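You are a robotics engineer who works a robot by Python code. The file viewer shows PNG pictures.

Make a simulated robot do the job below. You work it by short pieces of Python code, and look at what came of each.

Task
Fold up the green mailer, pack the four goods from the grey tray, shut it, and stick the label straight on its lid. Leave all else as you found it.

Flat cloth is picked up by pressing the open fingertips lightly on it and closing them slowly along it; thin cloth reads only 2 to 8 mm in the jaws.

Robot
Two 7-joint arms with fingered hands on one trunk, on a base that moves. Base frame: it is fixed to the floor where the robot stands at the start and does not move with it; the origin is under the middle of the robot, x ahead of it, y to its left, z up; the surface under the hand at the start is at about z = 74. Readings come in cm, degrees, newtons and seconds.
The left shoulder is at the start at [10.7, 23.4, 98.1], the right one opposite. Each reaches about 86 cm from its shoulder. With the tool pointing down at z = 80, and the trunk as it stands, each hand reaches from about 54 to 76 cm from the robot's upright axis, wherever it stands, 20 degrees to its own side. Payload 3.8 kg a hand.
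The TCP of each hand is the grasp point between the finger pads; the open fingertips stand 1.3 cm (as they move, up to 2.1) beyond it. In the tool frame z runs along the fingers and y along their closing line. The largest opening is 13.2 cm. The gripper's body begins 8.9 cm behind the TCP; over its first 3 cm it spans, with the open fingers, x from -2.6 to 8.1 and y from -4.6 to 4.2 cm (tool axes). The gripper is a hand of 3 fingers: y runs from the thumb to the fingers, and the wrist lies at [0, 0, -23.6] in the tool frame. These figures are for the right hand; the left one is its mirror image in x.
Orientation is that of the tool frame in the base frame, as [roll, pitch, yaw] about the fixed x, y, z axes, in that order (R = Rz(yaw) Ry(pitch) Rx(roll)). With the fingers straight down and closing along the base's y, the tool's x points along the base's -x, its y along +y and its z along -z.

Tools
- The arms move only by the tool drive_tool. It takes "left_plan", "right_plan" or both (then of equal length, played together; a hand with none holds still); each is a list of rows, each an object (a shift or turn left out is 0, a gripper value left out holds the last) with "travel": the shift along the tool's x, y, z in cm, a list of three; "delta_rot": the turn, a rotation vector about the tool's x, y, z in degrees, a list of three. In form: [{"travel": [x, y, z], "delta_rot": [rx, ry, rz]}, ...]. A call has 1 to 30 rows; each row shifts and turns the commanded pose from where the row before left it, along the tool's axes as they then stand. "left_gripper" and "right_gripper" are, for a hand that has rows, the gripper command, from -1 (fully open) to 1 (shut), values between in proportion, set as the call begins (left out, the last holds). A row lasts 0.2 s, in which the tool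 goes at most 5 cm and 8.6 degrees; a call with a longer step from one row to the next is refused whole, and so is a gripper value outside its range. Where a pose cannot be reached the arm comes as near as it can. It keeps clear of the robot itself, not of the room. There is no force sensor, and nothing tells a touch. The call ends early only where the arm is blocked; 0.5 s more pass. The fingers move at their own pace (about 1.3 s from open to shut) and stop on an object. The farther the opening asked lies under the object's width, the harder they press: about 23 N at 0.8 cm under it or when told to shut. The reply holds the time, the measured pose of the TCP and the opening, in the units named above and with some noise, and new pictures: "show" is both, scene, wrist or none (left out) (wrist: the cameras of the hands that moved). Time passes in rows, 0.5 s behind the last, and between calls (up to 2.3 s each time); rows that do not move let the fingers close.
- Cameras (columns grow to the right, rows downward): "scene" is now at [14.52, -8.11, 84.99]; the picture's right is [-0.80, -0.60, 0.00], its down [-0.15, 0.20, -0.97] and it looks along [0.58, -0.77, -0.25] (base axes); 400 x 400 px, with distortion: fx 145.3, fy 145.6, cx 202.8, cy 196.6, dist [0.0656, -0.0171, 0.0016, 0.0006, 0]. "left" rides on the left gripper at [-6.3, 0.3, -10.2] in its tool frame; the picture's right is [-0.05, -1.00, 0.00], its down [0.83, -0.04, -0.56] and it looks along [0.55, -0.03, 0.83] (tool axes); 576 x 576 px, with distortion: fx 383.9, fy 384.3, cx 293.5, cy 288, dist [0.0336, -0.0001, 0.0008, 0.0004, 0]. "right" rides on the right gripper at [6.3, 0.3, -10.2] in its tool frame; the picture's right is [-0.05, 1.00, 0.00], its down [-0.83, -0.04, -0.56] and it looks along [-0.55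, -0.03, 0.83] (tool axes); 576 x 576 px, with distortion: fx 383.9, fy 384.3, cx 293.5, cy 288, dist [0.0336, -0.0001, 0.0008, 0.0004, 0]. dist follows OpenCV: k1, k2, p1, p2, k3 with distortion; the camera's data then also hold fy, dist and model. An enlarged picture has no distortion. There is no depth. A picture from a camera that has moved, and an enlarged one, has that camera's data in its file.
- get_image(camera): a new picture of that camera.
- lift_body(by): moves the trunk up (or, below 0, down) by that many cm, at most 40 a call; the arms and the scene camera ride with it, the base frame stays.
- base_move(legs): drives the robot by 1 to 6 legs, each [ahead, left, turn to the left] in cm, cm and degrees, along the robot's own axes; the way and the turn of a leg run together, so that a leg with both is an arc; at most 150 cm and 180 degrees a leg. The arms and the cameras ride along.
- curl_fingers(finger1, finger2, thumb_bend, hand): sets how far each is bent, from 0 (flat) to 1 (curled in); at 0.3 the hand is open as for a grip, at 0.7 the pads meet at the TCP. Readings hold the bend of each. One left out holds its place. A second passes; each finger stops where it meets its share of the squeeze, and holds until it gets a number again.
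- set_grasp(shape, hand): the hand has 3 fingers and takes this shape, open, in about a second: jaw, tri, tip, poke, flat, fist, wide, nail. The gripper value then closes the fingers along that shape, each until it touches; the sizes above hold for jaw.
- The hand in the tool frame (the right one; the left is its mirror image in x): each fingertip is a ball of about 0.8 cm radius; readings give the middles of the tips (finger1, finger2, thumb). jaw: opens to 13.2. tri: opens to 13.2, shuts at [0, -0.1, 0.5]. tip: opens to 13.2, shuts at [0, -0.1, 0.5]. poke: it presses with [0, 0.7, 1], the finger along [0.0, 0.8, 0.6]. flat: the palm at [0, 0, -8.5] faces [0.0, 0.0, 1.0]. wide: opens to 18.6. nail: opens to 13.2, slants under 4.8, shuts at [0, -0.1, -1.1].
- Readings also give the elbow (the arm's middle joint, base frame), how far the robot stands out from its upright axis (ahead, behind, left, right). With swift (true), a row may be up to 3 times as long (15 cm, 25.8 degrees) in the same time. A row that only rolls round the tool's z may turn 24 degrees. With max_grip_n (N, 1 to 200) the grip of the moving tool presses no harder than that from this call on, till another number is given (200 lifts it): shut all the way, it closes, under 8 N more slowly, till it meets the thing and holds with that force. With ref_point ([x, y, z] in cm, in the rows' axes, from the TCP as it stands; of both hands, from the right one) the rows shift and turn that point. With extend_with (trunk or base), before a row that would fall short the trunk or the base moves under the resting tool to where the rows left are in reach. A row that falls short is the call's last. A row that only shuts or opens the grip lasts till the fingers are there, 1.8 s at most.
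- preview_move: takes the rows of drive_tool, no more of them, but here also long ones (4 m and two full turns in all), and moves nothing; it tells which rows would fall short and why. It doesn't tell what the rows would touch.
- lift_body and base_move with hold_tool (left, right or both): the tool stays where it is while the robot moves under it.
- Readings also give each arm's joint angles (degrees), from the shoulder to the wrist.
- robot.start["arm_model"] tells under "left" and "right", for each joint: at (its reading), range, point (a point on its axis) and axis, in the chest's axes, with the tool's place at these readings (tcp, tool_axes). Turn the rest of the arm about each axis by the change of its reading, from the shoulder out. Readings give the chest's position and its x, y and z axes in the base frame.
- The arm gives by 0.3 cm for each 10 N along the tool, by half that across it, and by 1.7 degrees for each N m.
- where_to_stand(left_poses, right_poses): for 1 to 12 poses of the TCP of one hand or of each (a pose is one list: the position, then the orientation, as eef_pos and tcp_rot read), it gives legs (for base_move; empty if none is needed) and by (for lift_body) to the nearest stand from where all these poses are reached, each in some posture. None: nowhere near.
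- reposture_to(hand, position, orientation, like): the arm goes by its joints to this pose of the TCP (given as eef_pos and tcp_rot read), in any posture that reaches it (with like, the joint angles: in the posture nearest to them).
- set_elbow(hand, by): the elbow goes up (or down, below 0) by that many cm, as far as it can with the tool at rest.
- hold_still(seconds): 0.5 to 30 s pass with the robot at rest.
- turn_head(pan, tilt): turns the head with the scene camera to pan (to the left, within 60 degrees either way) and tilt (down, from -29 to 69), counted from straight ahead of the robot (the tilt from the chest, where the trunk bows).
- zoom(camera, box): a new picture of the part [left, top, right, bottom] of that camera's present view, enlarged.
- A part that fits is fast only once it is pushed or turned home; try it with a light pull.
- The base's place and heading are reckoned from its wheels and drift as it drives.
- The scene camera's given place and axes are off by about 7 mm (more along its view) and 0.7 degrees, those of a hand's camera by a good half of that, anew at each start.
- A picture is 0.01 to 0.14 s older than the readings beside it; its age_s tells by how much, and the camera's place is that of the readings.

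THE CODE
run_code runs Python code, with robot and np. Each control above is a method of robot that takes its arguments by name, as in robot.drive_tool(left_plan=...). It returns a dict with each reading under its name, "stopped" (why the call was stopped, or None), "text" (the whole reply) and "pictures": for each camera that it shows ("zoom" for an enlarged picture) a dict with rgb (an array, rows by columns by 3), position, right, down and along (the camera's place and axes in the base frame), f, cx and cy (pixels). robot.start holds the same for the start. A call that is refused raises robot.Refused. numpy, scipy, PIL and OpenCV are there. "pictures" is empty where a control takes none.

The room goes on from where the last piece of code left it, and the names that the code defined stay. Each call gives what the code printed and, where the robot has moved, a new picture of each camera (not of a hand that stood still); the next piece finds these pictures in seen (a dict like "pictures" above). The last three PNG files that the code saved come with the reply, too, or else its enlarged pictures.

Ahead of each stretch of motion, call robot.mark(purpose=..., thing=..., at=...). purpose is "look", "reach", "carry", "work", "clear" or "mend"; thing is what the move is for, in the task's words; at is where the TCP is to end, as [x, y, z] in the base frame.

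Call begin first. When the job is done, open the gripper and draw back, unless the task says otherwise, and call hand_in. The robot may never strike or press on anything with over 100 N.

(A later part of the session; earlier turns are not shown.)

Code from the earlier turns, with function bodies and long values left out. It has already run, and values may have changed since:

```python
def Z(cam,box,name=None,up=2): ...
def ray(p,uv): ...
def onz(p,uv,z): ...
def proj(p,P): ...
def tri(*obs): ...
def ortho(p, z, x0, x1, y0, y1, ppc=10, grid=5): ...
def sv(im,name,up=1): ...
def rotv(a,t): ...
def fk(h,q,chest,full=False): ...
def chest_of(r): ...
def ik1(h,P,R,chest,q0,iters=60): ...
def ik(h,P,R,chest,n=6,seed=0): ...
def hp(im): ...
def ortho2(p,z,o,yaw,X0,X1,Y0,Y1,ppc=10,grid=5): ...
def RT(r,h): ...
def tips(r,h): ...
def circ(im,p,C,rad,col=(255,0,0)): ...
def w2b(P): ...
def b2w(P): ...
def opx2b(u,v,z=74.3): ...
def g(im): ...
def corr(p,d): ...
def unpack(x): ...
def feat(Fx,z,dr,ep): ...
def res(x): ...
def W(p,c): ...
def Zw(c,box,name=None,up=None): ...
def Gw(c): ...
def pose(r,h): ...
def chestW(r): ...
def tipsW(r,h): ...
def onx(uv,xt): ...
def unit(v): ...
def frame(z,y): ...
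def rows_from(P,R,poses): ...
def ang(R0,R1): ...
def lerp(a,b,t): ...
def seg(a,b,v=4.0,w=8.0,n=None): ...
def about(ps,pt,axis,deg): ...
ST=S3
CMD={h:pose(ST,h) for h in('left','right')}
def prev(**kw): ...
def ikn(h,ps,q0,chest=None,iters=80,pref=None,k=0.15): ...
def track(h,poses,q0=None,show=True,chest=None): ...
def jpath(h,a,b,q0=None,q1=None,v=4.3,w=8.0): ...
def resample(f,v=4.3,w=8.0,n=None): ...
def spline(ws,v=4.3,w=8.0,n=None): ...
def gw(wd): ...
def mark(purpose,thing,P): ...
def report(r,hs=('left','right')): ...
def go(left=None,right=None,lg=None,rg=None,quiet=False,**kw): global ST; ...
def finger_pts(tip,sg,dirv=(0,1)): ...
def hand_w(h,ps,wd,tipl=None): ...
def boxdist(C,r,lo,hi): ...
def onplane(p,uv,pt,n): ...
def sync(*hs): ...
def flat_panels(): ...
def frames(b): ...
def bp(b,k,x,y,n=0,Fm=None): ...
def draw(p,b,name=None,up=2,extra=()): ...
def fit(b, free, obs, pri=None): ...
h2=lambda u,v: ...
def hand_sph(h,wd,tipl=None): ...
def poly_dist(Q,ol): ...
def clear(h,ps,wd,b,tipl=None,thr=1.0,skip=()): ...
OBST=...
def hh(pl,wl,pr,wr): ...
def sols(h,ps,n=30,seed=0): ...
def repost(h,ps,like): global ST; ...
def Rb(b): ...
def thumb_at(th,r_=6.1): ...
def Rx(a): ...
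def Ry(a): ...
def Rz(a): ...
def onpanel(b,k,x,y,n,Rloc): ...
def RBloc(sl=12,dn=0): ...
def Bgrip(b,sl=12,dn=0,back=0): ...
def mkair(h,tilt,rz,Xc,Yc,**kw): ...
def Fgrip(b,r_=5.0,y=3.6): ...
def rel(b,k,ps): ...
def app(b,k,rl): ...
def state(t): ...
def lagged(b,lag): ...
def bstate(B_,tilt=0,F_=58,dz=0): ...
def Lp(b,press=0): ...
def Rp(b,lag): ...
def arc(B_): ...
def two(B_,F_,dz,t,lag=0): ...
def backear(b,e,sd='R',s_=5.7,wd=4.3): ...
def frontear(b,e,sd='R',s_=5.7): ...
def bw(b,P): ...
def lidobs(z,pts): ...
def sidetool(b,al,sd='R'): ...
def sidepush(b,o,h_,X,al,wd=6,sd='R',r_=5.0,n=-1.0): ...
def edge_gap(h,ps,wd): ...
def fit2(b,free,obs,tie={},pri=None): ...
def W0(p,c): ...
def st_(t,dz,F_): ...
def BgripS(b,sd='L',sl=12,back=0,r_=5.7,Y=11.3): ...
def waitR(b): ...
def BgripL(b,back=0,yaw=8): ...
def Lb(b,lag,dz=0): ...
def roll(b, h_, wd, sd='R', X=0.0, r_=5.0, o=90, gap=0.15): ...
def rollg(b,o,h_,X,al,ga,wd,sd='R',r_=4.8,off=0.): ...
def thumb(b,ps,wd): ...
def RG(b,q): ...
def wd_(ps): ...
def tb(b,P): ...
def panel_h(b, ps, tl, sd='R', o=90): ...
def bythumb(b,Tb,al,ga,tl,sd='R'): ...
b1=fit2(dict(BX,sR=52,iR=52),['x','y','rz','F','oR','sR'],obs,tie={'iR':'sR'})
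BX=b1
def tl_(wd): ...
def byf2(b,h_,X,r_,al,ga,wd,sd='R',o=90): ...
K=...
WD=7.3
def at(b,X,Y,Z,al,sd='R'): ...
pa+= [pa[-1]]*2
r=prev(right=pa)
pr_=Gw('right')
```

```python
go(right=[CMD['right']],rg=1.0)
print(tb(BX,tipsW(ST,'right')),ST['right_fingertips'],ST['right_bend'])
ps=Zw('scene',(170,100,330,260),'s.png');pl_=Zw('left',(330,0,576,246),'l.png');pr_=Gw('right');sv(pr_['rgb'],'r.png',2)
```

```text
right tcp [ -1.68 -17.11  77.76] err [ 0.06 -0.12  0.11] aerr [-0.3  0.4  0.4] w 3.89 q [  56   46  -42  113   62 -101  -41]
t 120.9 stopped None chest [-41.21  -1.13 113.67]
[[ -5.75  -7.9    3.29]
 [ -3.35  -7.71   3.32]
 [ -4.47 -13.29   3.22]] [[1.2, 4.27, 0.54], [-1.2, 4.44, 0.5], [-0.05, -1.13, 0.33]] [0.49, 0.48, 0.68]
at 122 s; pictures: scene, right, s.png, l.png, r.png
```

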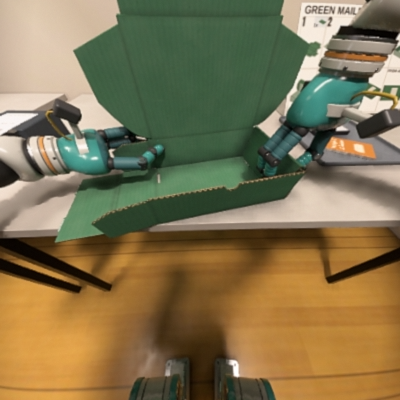

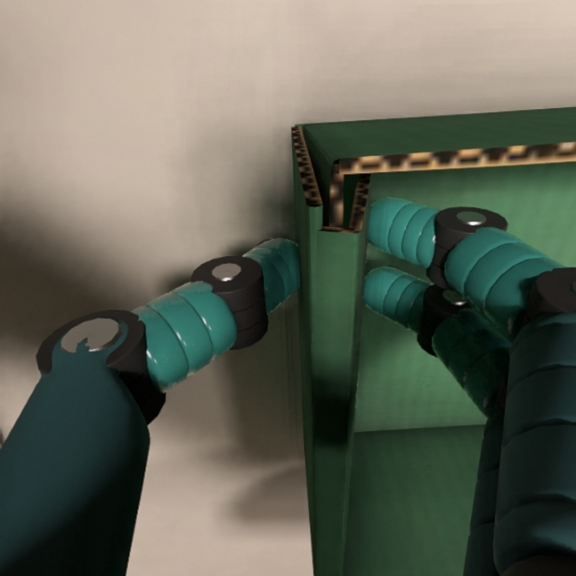

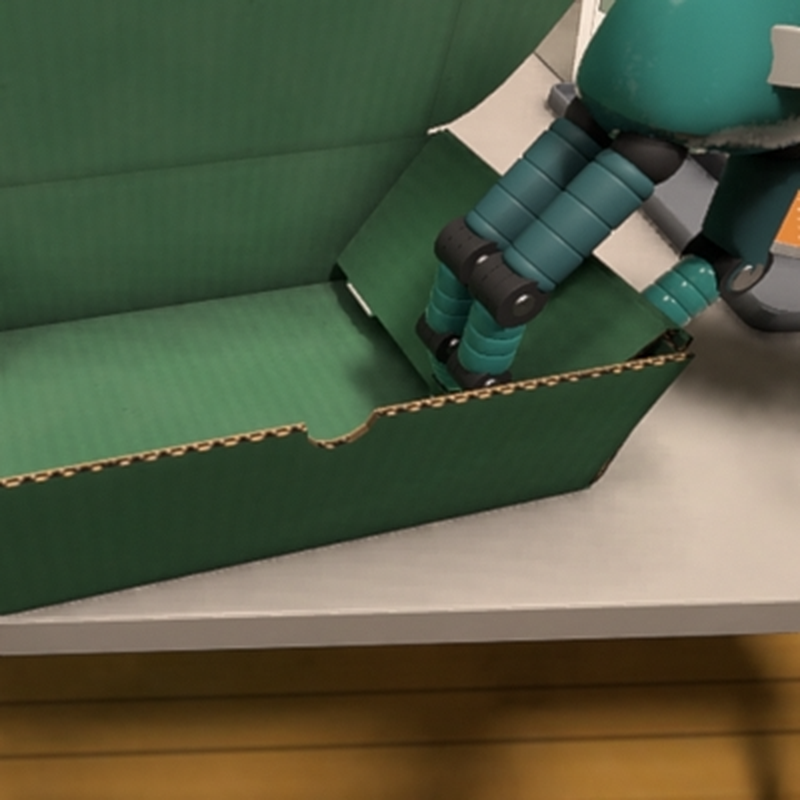

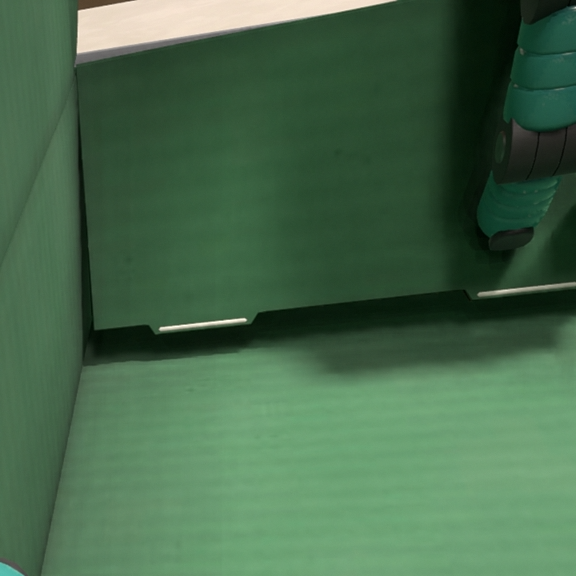

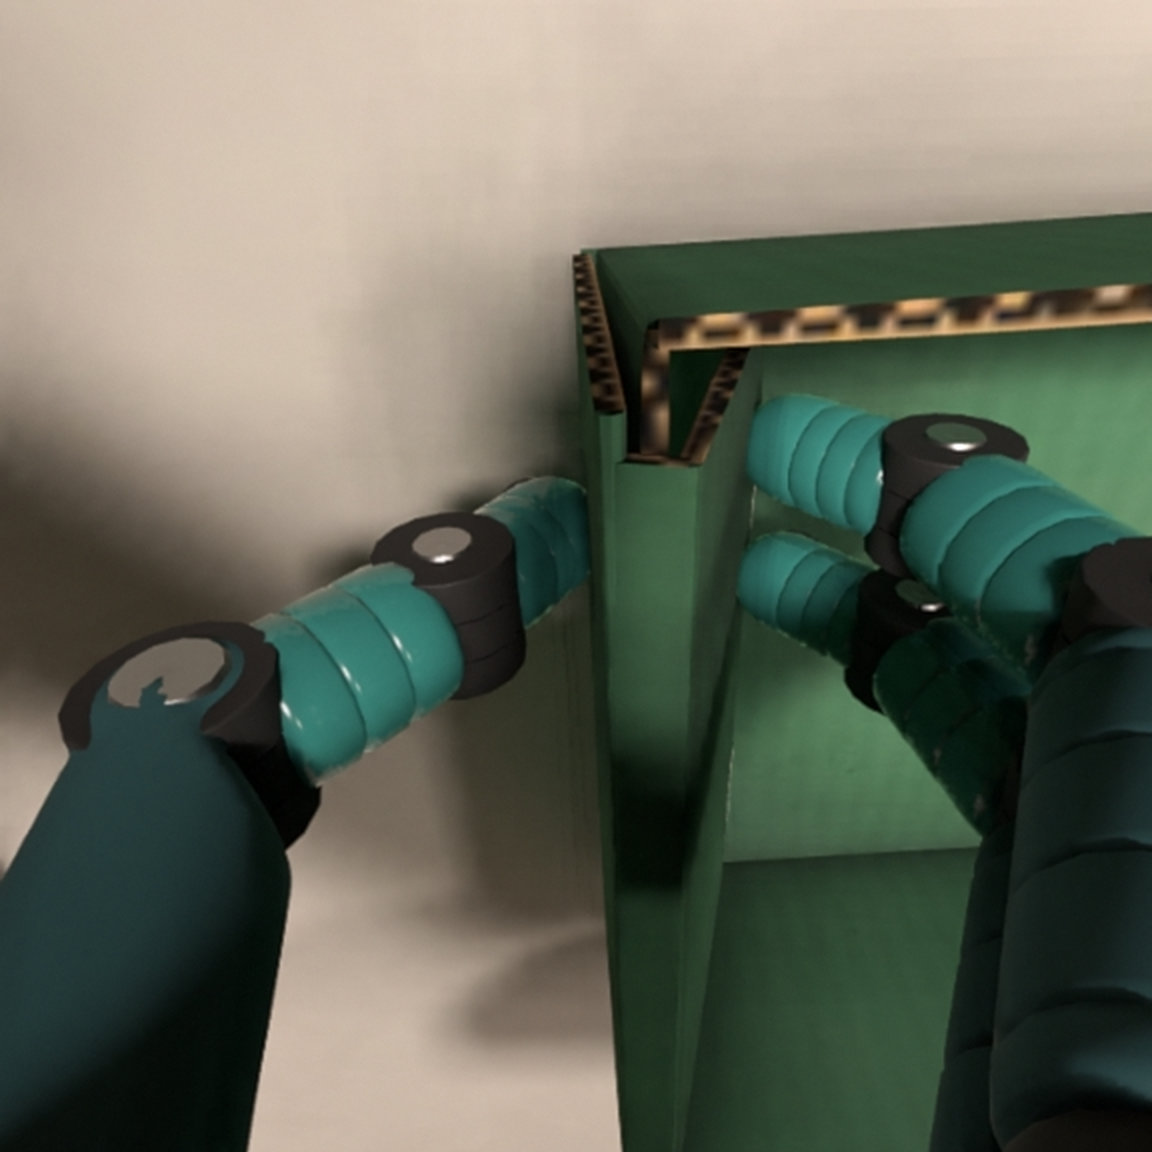

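```python
ps=Zw('scene',(170,100,330,260),'s.png');pl_=Zw('left',(330,0,576,246),'l.png');pr_=Gw('right');sv(pr_['rgb'],'r.png',2)
```

```text
at 122 s; pictures: s.png, l.png, r.png
```

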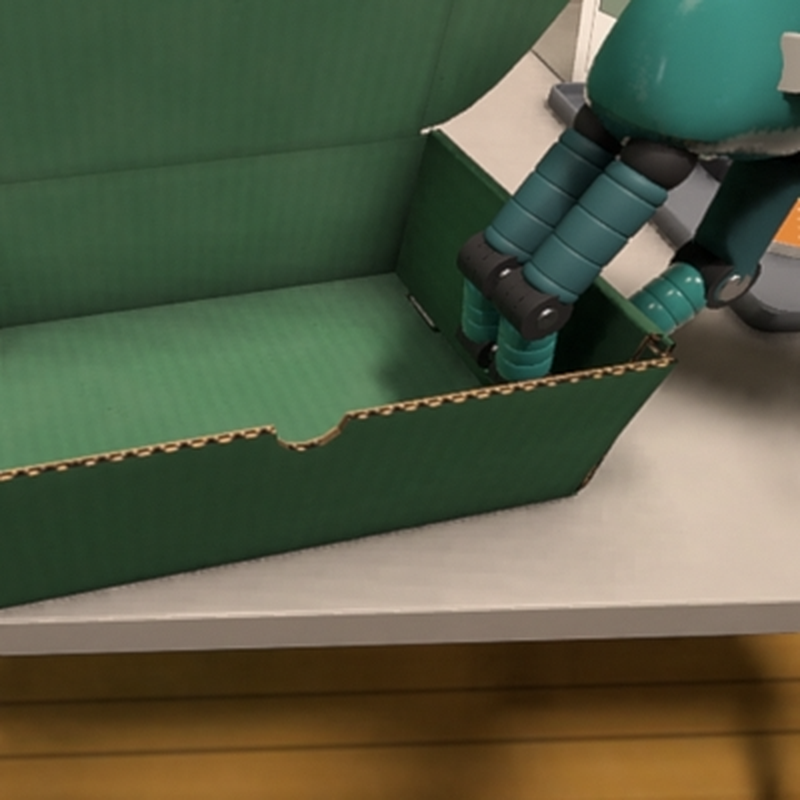

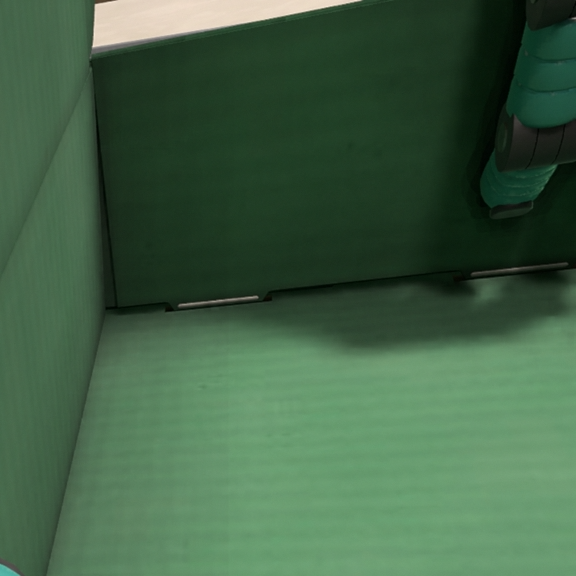

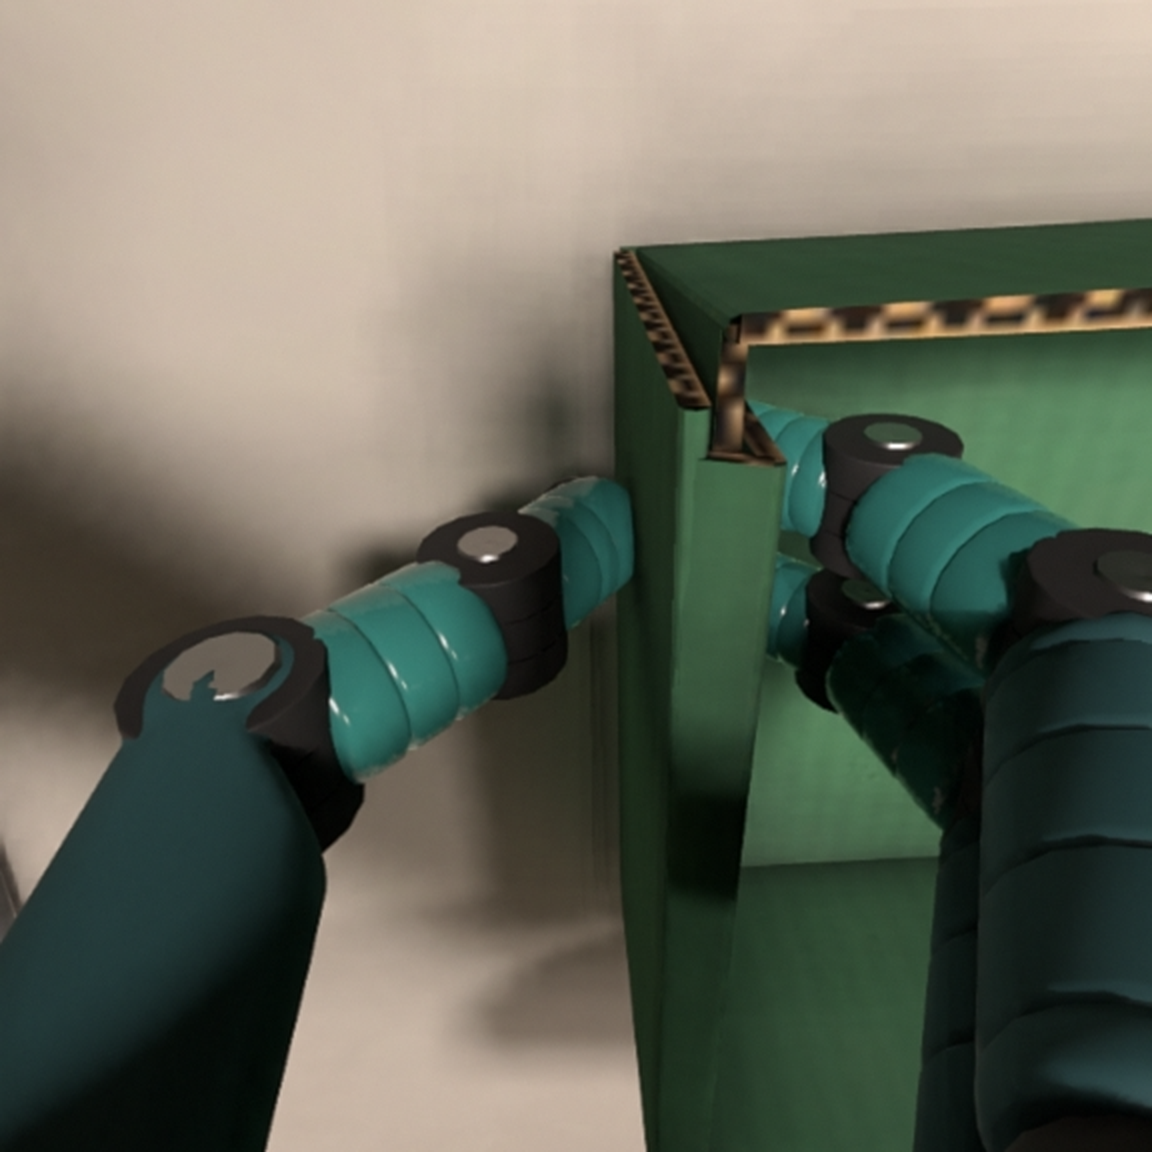

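```python
a=Zw('left',(385,95,481,167),'a.png');b_=Zw('left',(480,80,576,152),'b.png');c=Zw('scene',(238,142,278,182),'c.png',up=1)
```

```text
at 122 s; pictures: a.png, b.png, c.png
```

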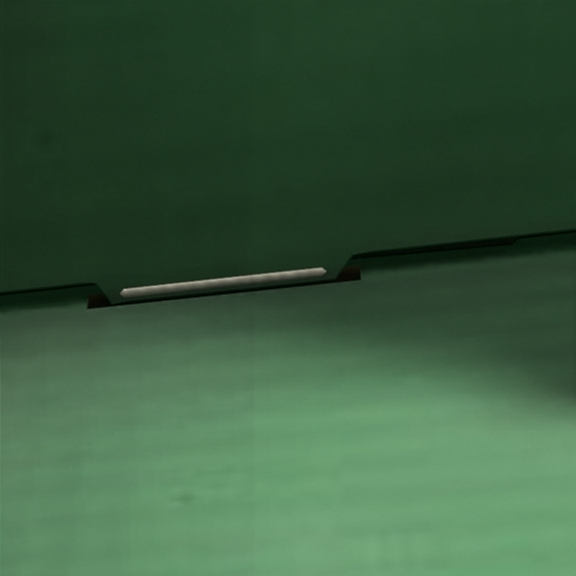

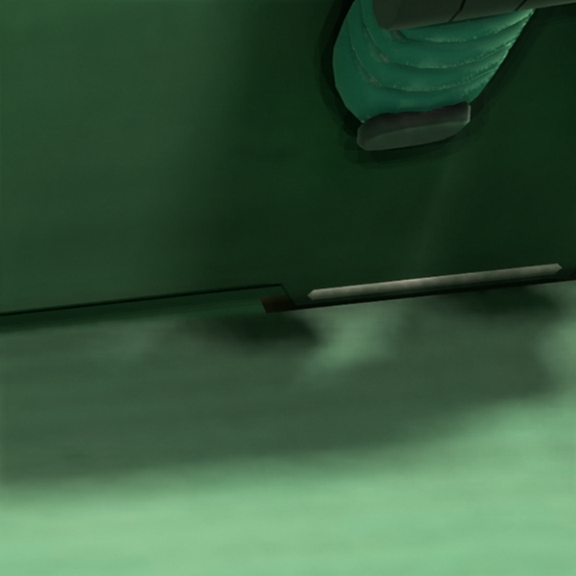

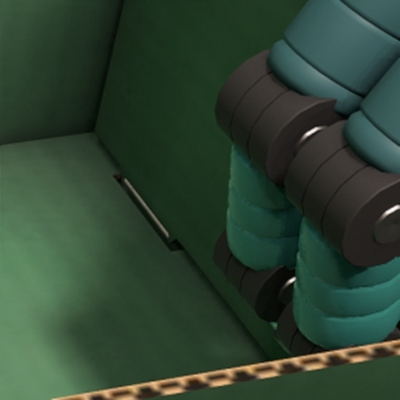

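```python
P0,R0=CMD['right'];ax=Rb(BX)[:,0]
th=P0+R0@np.array([0,-0.4,0.4])
p1=about((P0,R0),th,ax,-3.5);p2=about((P0,R0),th,ax,-6)
print(p2[0]+p2[1]@np.array([0,2,0.5])-(P0+R0@np.array([0,2,0.5])))
pa=[(p1[0]-[0,0,0.25],p1[1]),(p2[0]-[0,0,0.5],p2[1]),(p2[0]-[0,0,0.6],p2[1])]
r=prev(right=pa)
if not any('short' in k for k in r):
    go(right=pa);print(tb(BX,tipsW(ST,'right')),ST['right_fingertips'],ST['right_bend'])
a=Zw('left',(385,95,481,167),'a.png');b_=Zw('left',(480,80,576,152),'b.png');ps=Zw('scene',(170,100,330,260),'s.png')
```

```text
[ 0.   -0.01 -0.25]
every row is in reach
right fingertips at the last pose, as now bent (base frame): [[34.1, -57.5, 76.5], [36.5, -57.6, 76.6], [35.3, -59.7, 76.9]]
right tcp [ -1.64 -17.47  77.52] err [ 0.1  -0.51  0.51] aerr [-0.7  0.2  0.4] w 1.12 q [  61   47  -50  113   61 -101  -36]
t 123.3 stopped None chest [-41.43  -1.26 113.71]
[[ -5.81 -10.16   2.91]
 [ -3.32 -10.15   2.87]
 [ -4.58 -12.21   3.15]] [[1.22, 2.4, 0.32], [-1.27, 2.4, 0.34], [0.0, 0.33, 0.2]] [0.61, 0.61, 0.7]
at 123 s; pictures: scene, right, a.png, b.png, s.png
```

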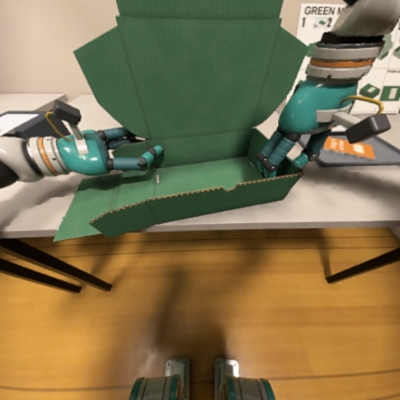

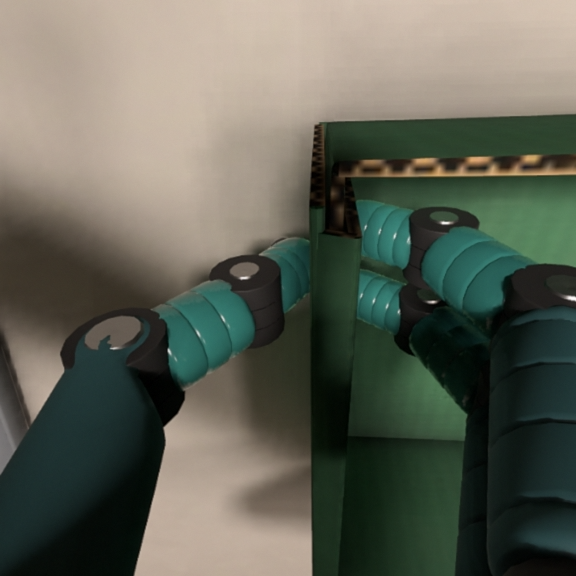

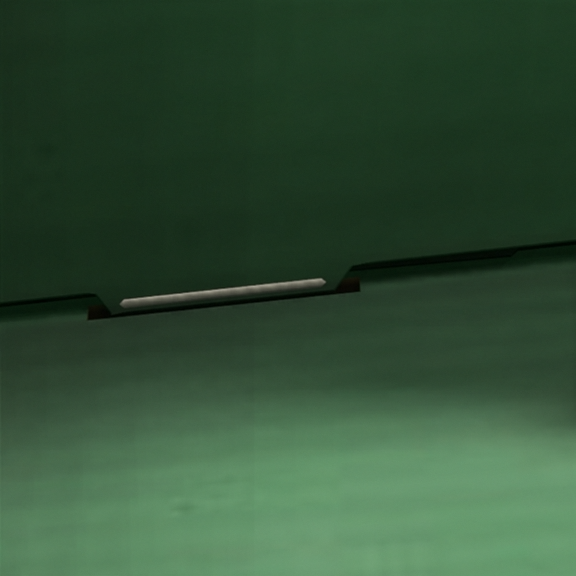

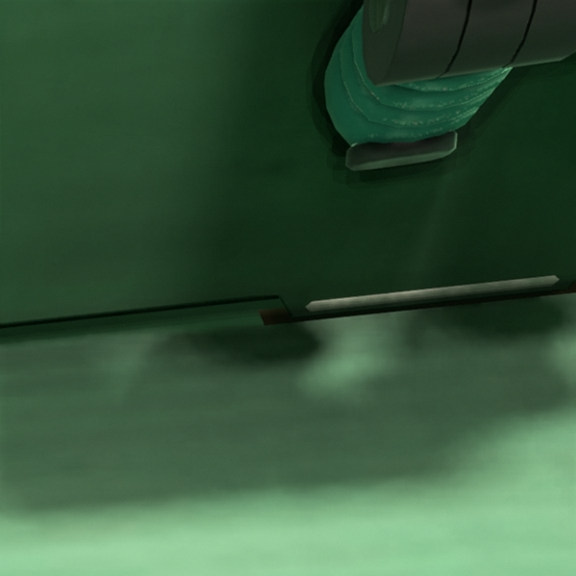

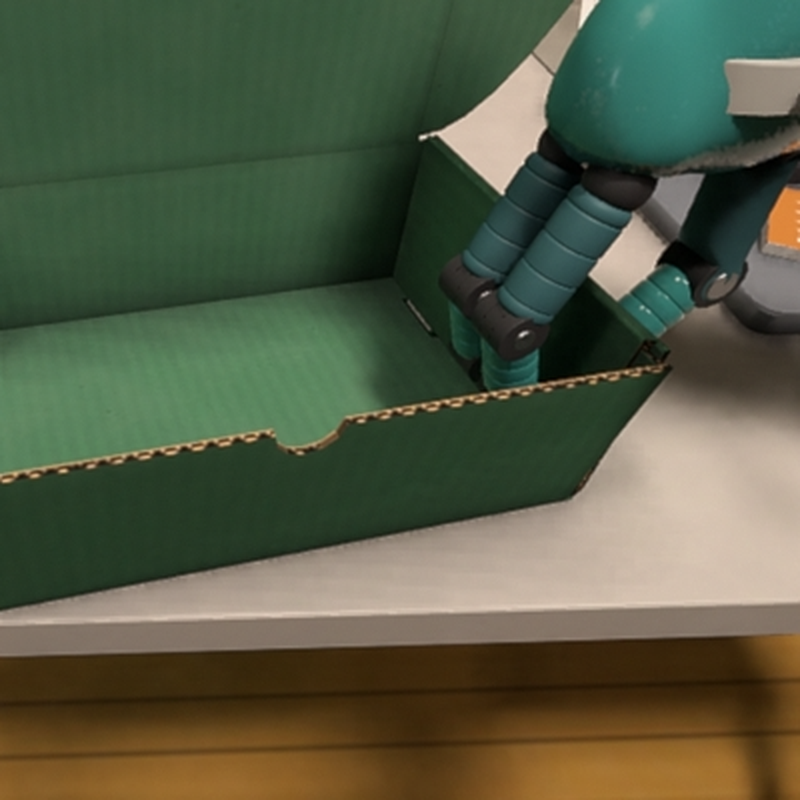

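```python
P0,R0=CMD['right']
pa=[(P0+np.array([0,0.1,-0.4]),R0),(P0+np.array([0,0.2,-0.8]),R0)]
go(right=pa);print(tb(BX,tipsW(ST,'right')),ST['right_fingertips'],ST['right_bend'])
a=Zw('left',(385,95,481,167),'a.png');b_=Zw('left',(480,80,576,152),'b.png');pr_=Zw('right',(250,110,420,280),'r.png')
```

```text
right tcp [ -1.68 -17.39  77.36] err [ 0.06 -0.64  1.15] aerr [-0.3  0.1  0.4] w 1.33 q [  61   47  -50  113   61 -101  -36]
t 124.0 stopped None chest [-41.49  -1.14 113.99]
[[ -5.84 -10.19   2.73]
 [ -3.37 -10.26   2.91]
 [ -4.63 -12.31   3.07]] [[1.23, 2.29, 0.35], [-1.24, 2.2, 0.17], [0.03, 0.15, 0.13]] [0.62, 0.62, 0.7]
at 124 s; pictures: scene, a.png, b.png, r.png
```

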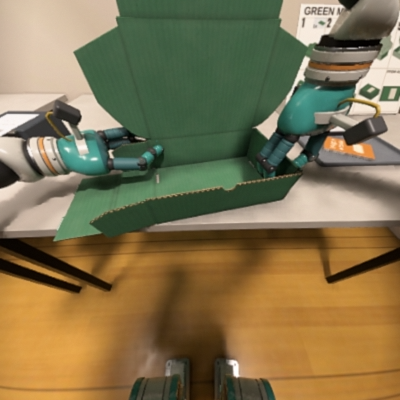

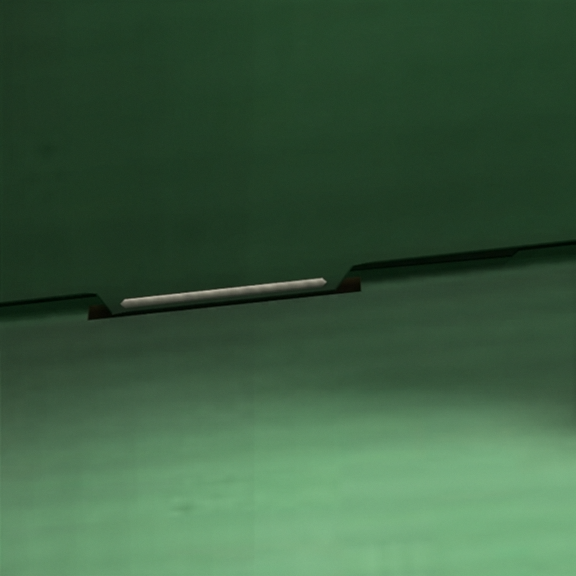

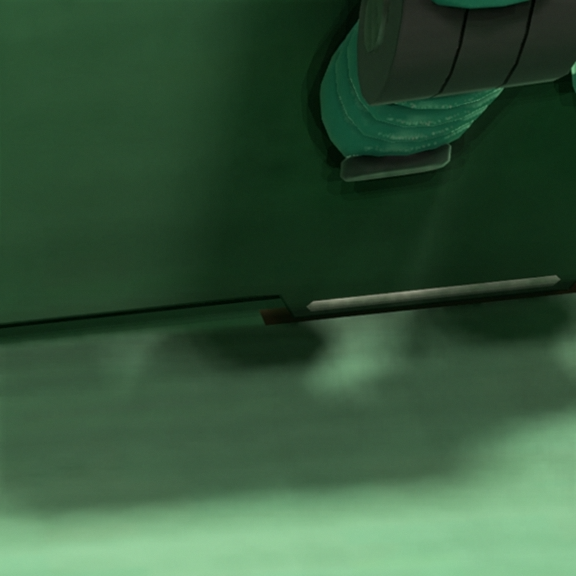

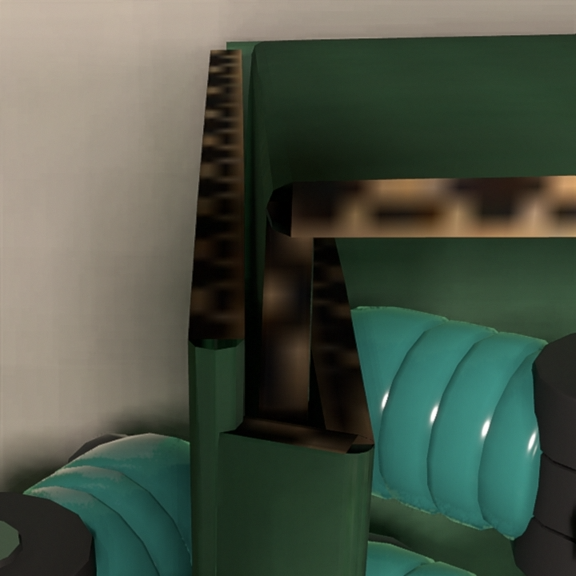

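```python
print(OBST)
ps=Zw('scene',(40,60,320,340),'s.png');pl_=Gw('left');sv(pl_['rgb'],'l.png',2)
```

```text
[('table', [-10.6, -78, 71], [60, 54, 74]), ('tray', [5.3, -52, 74], [34, -28.8, 75.5]), ('card', [35, -80, 74], [50, -31, 106]), ('printer', [9.2, 36, 74], [22, 48.6, 81.9]), ('head', [-34, -7, 92], [-22, 4, 104]), ('goods', [17, -47, 74], [33, -31, 76.5]), ('label', [5.4, 38.2, 81.2], [16.7, 46.3, 81.9])]
at 124 s; pictures: s.png, l.png
```

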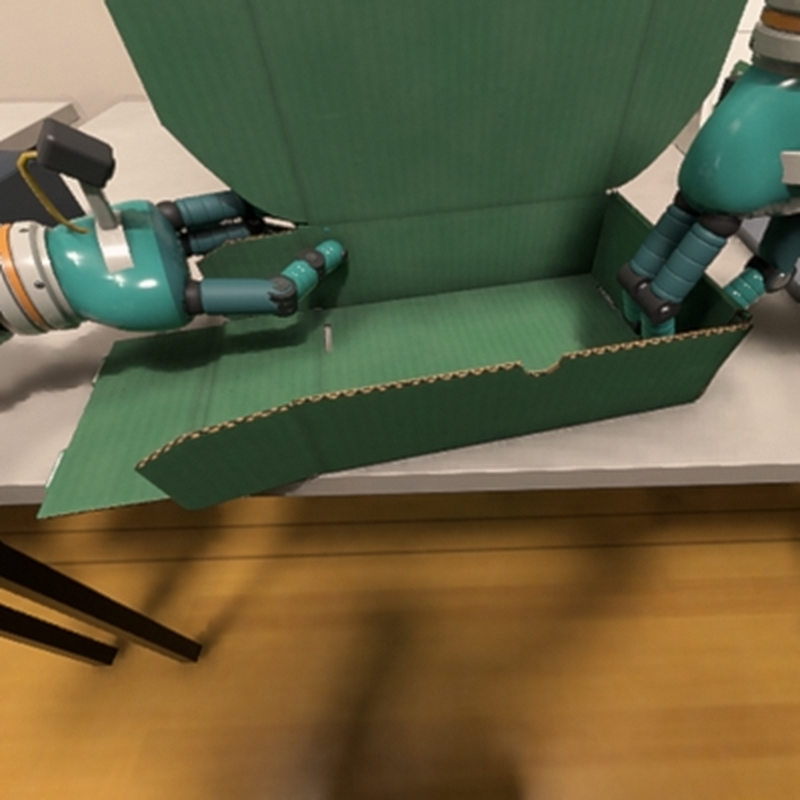

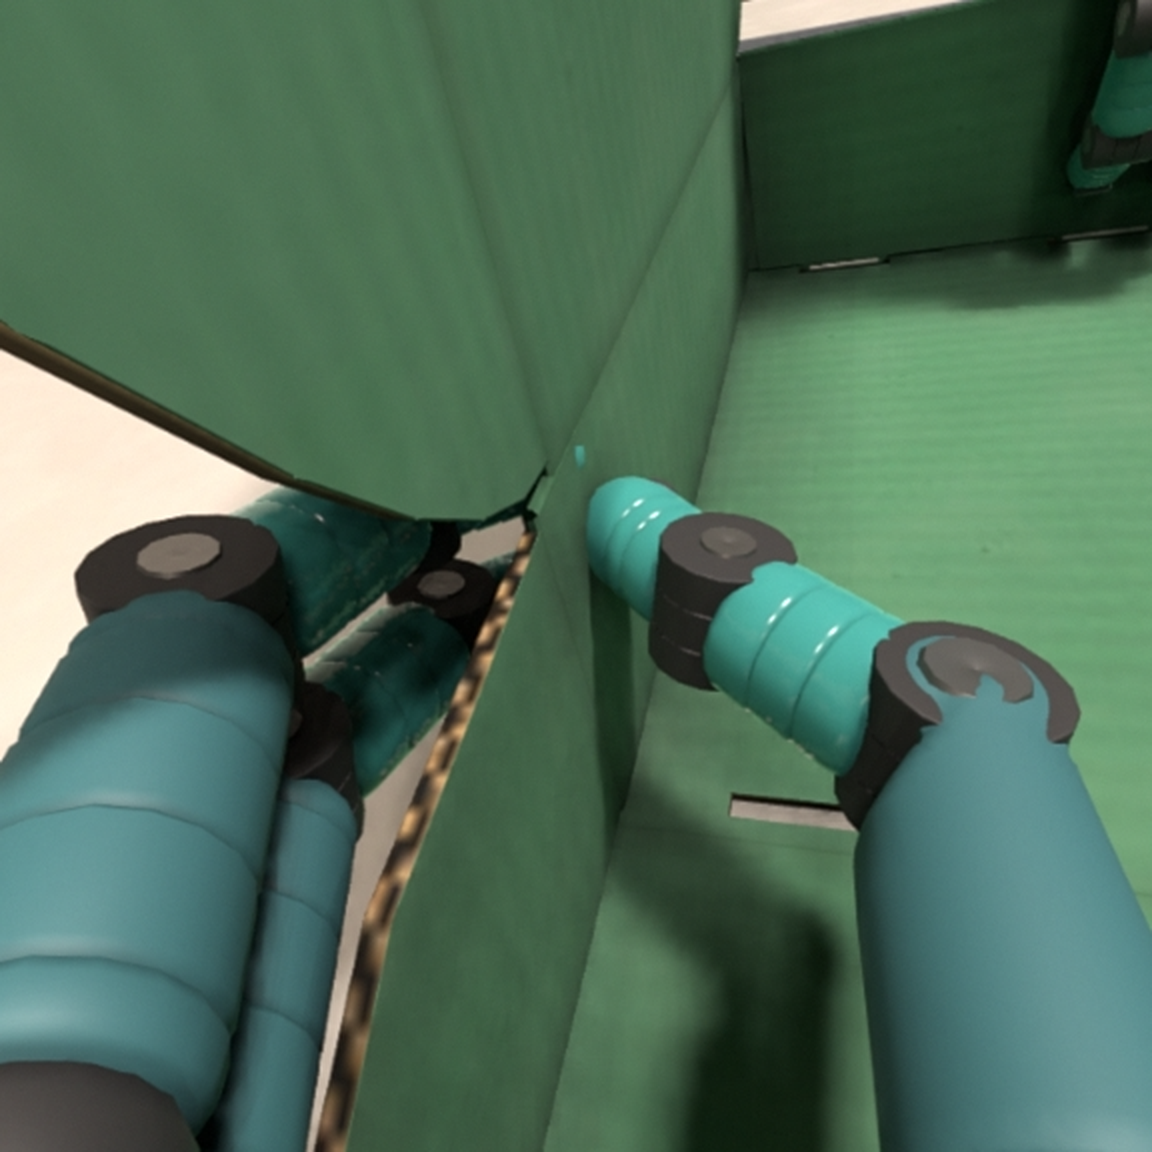

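```python
pr_=Gw('right')
obs=[(ps,h2(40,517),'iL',-7.35,27.45),(ps,h2(114,342),'iL',7.35,27.45),(ps,h2(327,324),'base',5.7,11.7),(ps,h2(329,350),'base',2.7,11.7),(ps,h2(697,399),'F',-7.95,-12.05),(ps,h2(751,323),'F',-15.25,-12.05),(ps,h2(540,361),'F',-15.25,0),(ps,h2(297,403),'F',-15.25,12.05),(ps,h2(592,273),'base',7.8,-11.5,0.14),(ps,h2(611,192),'B',15.3,-11.7),(ps,h2(305,224),'B',15.3,11.6),
(pl_,h2(731,806),'base',5.7,11.7),(pl_,h2(845,266),'base',4.2,-11.5,0.14),(pl_,h2(530,518),'B',15.3,12.05),(pr_,(316,124),'oR',-7.9,-12.3),(pr_,(313,209),'oR',-8.05,-19.65),(pr_,(334,172),'F',-15.25,-12.05),(pr_,(356,241),'iR',-7.62,-20.3)]
b1=fit2(dict(BX,sR=70,iR=110,F=84,eFL=0,eBL=0),['x','y','rz','F','B','oR'],obs)
draw(ps,b1,'s.png');draw(pr_,b1,'r.png');draw(pl_,b1,'l.png')
print(tb(b1,tipsW(ST,'right')),tb(b1,tipsW(ST,'left')))
```

```text
{'x': -0.2, 'y': -3.6, 'rz': 12.6, 'F': 85.4, 'B': 91.3, 'oR': 89.8} res [0.15 0.28 0.3  0.21 0.48 0.21 0.09 0.18 0.3  0.23 0.21 0.19 0.13 0.31 0.11 0.12 0.17 0.1 ]
[[ -5.73 -10.89   2.73]
 [ -3.26 -10.9    2.91]
 [ -4.47 -12.98   3.07]] [[ 8.32 10.34  6.94]
 [ 8.32 10.73  4.52]
 [ 6.97 10.31  5.35]]
at 124 s; pictures: s.png, r.png, l.png
```

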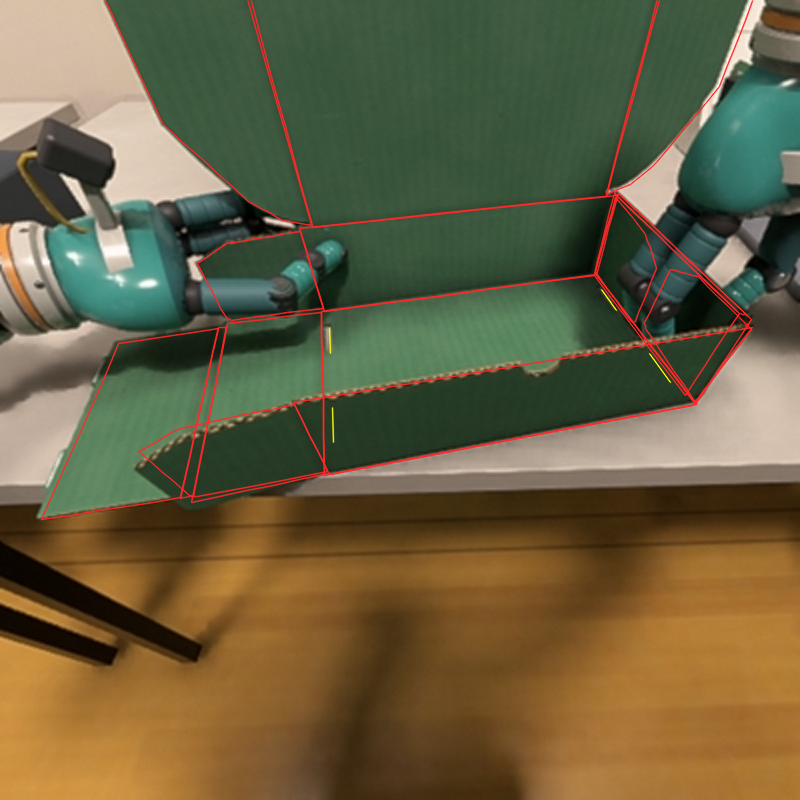

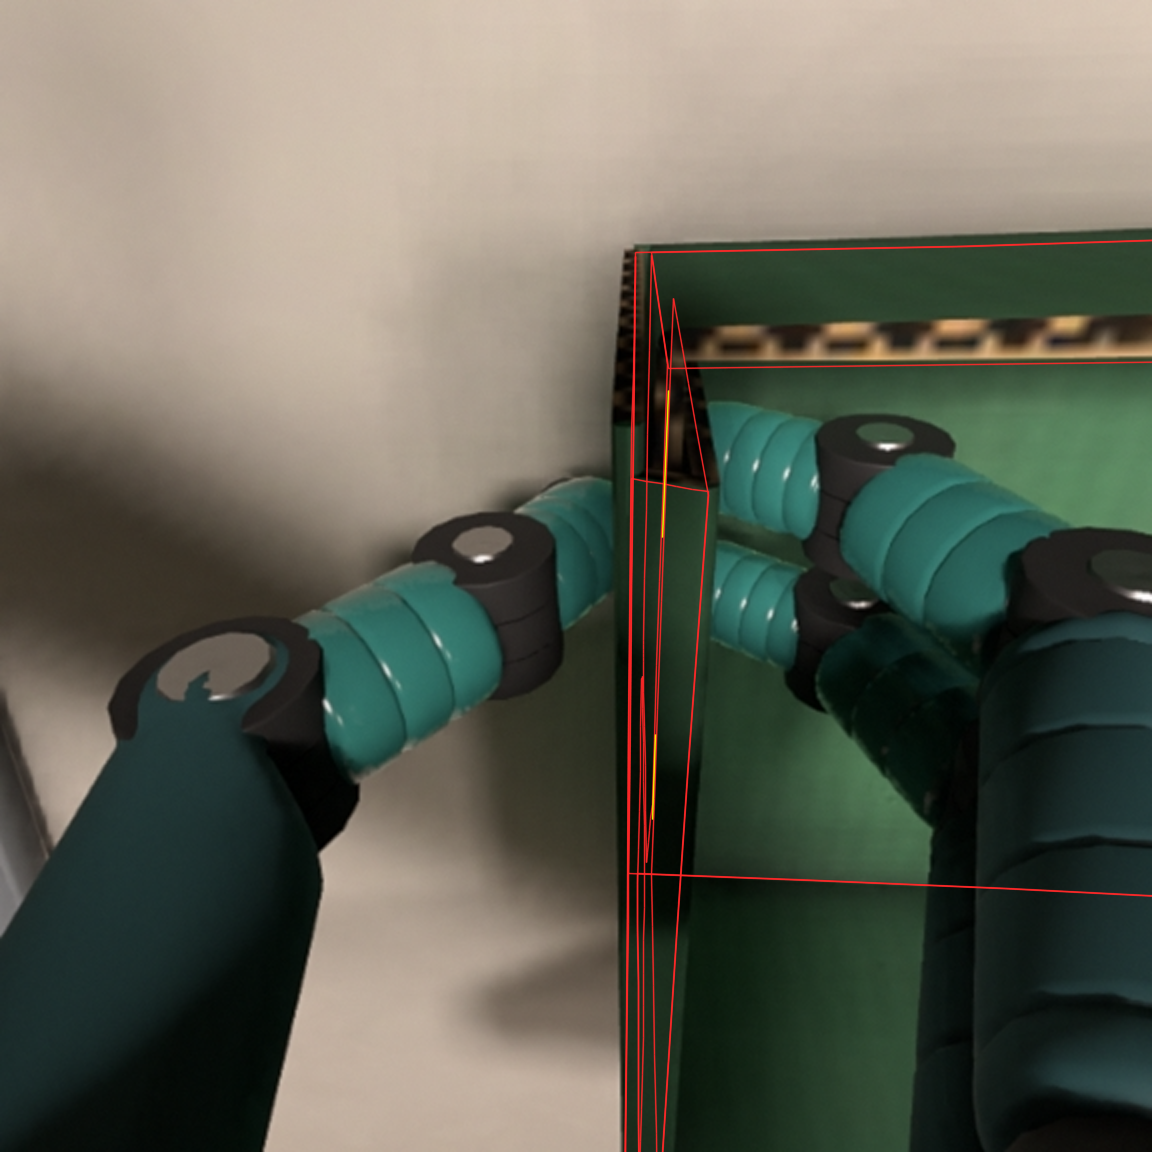

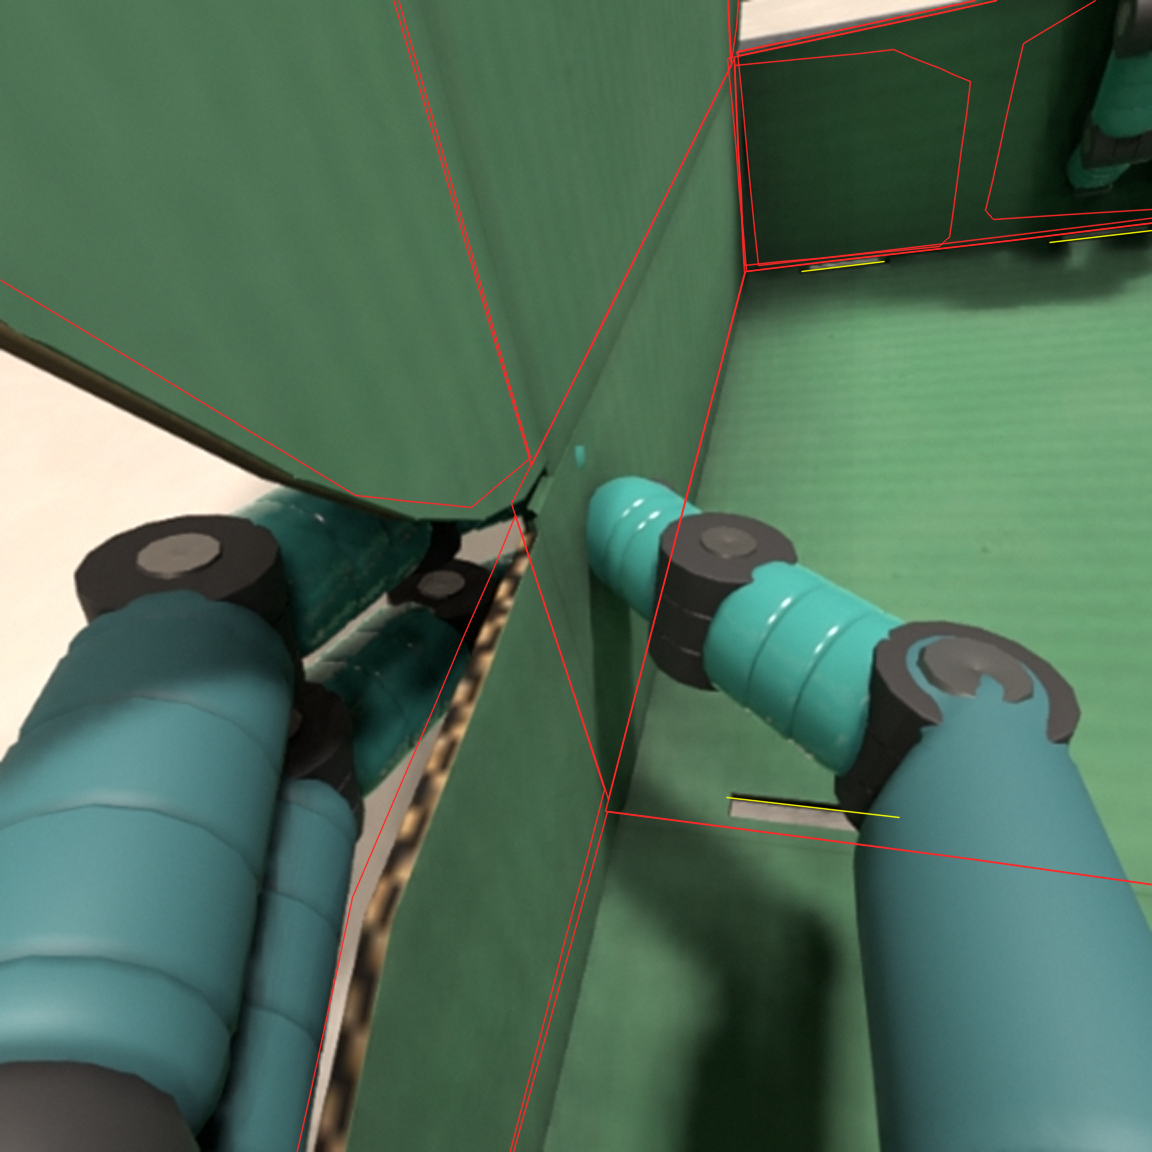

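```python
BX=b1
Bs=dict(BX,B=88,soft=0.3)
path=[]
for e in (0,20,45,70,90,110,125,140):
    p,bb=backear(Bs,e,'L');path.append(p)
    print(e,rel(BX,'base',p)[0],clear('left',p,4.3,bb,thr=1.0))
track('left',path)
print(rel(BX,'base',CMD['left']))
TR=[tuple(t) for t in ST['right_fingertips']]
CR,rR,nR=hand_w('right',pose(ST,'right'),1.3,TR)
def gapR(p,wd):
    A,ra,na=hand_w('left',p,wd);d=np.linalg.norm(A[:,None]-CR[None],axis=2)-ra[:,None]-rR[None];i,j=np.unravel_index(d.argmin(),d.shape);return round(float(d.min()),1),na[i],nR[j]
def presspose(b,X,pit,yaw,rol,wd,dz=0,sd='R',dy=0.1):
    # the other hand presses the top of wall sd
    sg=-1 if sd=='R' else 1;a=np.radians(pit)
    R=Rb(b)@Rz(-sg*yaw)@frame([0,sg*np.cos(a),-np.sin(a)],[1,0,0])@Rz(-sg*rol)
    tl=tl_(wd);k=int(np.argmin((tl@R.T)[:,2]))
    return (bp(b,'base',X,sg*(11.69-dy),7.57+0.94+dz)-R@tl[k],R),k
bq=dict(BX,B=86,eBL=72)
res=[]
for X in(1,2,3,4):
  for pit in(25,35,45):
    for yaw in(-15,0,10):
      for rol in(-30,-15,0,15,30):
        p,k=presspose(BX,X,pit,yaw,rol,0)
        c=clear('left',p,0,bq,thr=3,skip=('iR','sR','oR','eBR','eFR'));m=min([v[0] for v in c.values()]+[3]);g=gapR(p,0)
        res.append((min(m,g[0]),X,pit,yaw,rol,k,g,c))
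res.sort(key=lambda t:-t[0])
for t in res[:14]: print(t)
```

```text
0 [ 6.1  18.23  4.32] {'eBL': (0.0, 'f2dist-')}
20 [ 4.03 18.21  4.38] {'eBL': (-0.1, 'f2dist-')}
45 [ 1.64 17.23  4.35] {'eBL': (-0.2, 'f2dist-')}
70 [ 0.05 15.37  4.45] {'eBL': (-0.3, 'f2dist-')}
90 [-0.58 13.18  4.55] {'eBL': (-0.4, 'f2dist-')}
110 [-0.49 10.87  4.65] {'eFL': (0.8, 'thprox+'), 'eBL': (-0.4, 'f2dist-')}
125 [0.05 9.22 4.68] {'eBL': (-0.3, 'f2dist-')}
140 [0.96 7.73 4.68] {'eBL': (-0.3, 'f2dist-')}
[ 1.8 15.5 78.5] [ 22  45 -12  92 115 -61   8] e0.0 elb [-32.  44.  90.] wr [-3. 37. 86.]
[-0.2 15.  78.5] [ 19  45 -12  97 114 -60   9] e0.0 elb [-34.  45.  90.] wr [-5. 37. 86.]
[-2.4 13.6 78.5] [ 16  45 -12 102 112 -57  11] e0.0 elb [-35.  45.  90.] wr [-7. 36. 86.]
[-3.5 11.4 78.6] [ 15  44 -14 105 110 -54  13] e0.0 elb [-36.  45.  89.] wr [-8. 33. 86.]
[-3.6  9.1 78.7] [ 13  43 -17 111 102 -44  21] e0.0 elb [-37.  44.  89.] wr [-10.  31.  86.]
[-3.1  6.9 78.8] [ 13  42 -21 115  91 -36  31] e0.0 elb [-37.  44.  88.] wr [-12.  27.  86.]
[-2.2  5.4 78.8] [ 14  41 -24 117  80 -31  42] e0.0 elb [-37.  43.  88.] wr [-13.  25.  86.]
[-1.   4.1 78.8] [ 14  37 -25 117  67 -30  53] e0.0 elb [-37.  41.  86.] wr [-13.  23.  86.]
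(array([ 7.37, 10.32,  5.41]), array([[ 0.21,  0.94,  0.27],
       [ 0.21,  0.22, -0.95],
       [-0.96,  0.26, -0.15]]))
(1.0, 4, 25, 0, 30, 0, (1.0, 'thprox', 'f2prox'), {'lid': (1.0, 'f1prox+'), 'fL': (2.0, 'wrist+'), 'fR': (2.4, 'f1mid+')})
(1.0, 4, 35, 0, 30, 0, (1.0, 'thprox', 'f2prox'), {'lid': (1.0, 'f1prox+'), 'tuck': (2.2, 'wrist+'), 'fL': (3.0, 'wrist+'), 'fR': (2.1, 'f1mid+')})
(0.7, 4, 35, 0, 15, 0, (0.7, 'thprox', 'f2prox'), {'B': (3.0, 'f1mid+'), 'lid': (0.7, 'f1prox+'), 'tuck': (2.0, 'wrist+'), 'fL': (2.9, 'wrist+'), 'fR': (1.9, 'f2prox+')})
(0.6, 4, 25, 0, 15, 0, (0.8, 'thprox', 'f2prox'), {'B': (2.8, 'f1mid+'), 'lid': (0.6, 'f1prox+'), 'tuck': (2.7, 'wrist+'), 'fL': (1.9, 'wrist+'), 'fR': (2.3, 'f1mid+')})
(0.6, 4, 45, 0, 15, 0, (0.6, 'thprox', 'f2prox'), {'lid': (0.7, 'f1prox+'), 'tuck': (2.2, 'wrist+'), 'fR': (1.5, 'f2prox+')})
(0.5, 4, 25, 0, 0, 0, (0.8, 'thprox', 'f2prox'), {'B': (2.3, 'f1mid+'), 'lid': (0.5, 'f1prox+'), 'tuck': (2.4, 'wrist+'), 'fL': (1.6, 'wrist+'), 'fR': (1.9, 'f2mid+')})
(0.5, 4, 25, 10, -30, 0, (0.8, 'thprox', 'palm'), {'B': (2.1, 'f1prox+'), 'lid': (0.5, 'f2prox+'), 'tuck': (1.1, 'cam+'), 'fR': (1.6, 'f2mid+')})
(0.5, 4, 35, 0, 0, 0, (0.7, 'thprox', 'f2prox'), {'B': (2.7, 'f1mid+'), 'lid': (0.5, 'f1prox+'), 'tuck': (1.7, 'wrist+'), 'fL': (2.8, 'wrist+'), 'fR': (1.5, 'f2mid+')})
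(0.5, 4, 45, 0, 0, 0, (0.5, 'thprox', 'palm'), {'B': (2.9, 'f1mid+'), 'lid': (0.6, 'f1prox+'), 'tuck': (1.9, 'wrist+'), 'fR': (1.0, 'f2prox+')})
(0.4, 3, 25, 0, -30, 0, (0.5, 'thprox', 'palm'), {'B': (2.2, 'f1prox+'), 'lid': (0.4, 'cam+'), 'tuck': (0.5, 'cam+'), 'fL': (2.0, 'wrist+'), 'fR': (2.2, 'f2mid+')})
(0.4, 3, 25, 0, -15, 0, (0.4, 'thprox', 'f2prox'), {'B': (2.4, 'f1prox+'), 'lid': (1.0, 'f2prox+'), 'tuck': (2.8, 'cam+'), 'fL': (2.3, 'wrist+'), 'fR': (2.4, 'f2mid+')})
(0.4, 4, 25, 10, -15, 0, (0.4, 'thprox', 'palm'), {'B': (2.3, 'f1prox+'), 'lid': (0.7, 'f2prox+'), 'fR': (1.9, 'f2mid+')})
(0.4, 4, 35, 10, -30, 0, (0.5, 'thprox', 'plug'), {'B': (2.6, 'f1prox+'), 'lid': (0.4, 'f2prox+'), 'tuck': (0.7, 'cam+'), 'fR': (1.5, 'f2mid+')})
(0.2, 3, 25, 0, 30, 0, (0.2, 'thmid', 'f2prox'), {'lid': (2.0, 'f1prox+')})
at 124 s; pictures: none, as the robot has not moved
```

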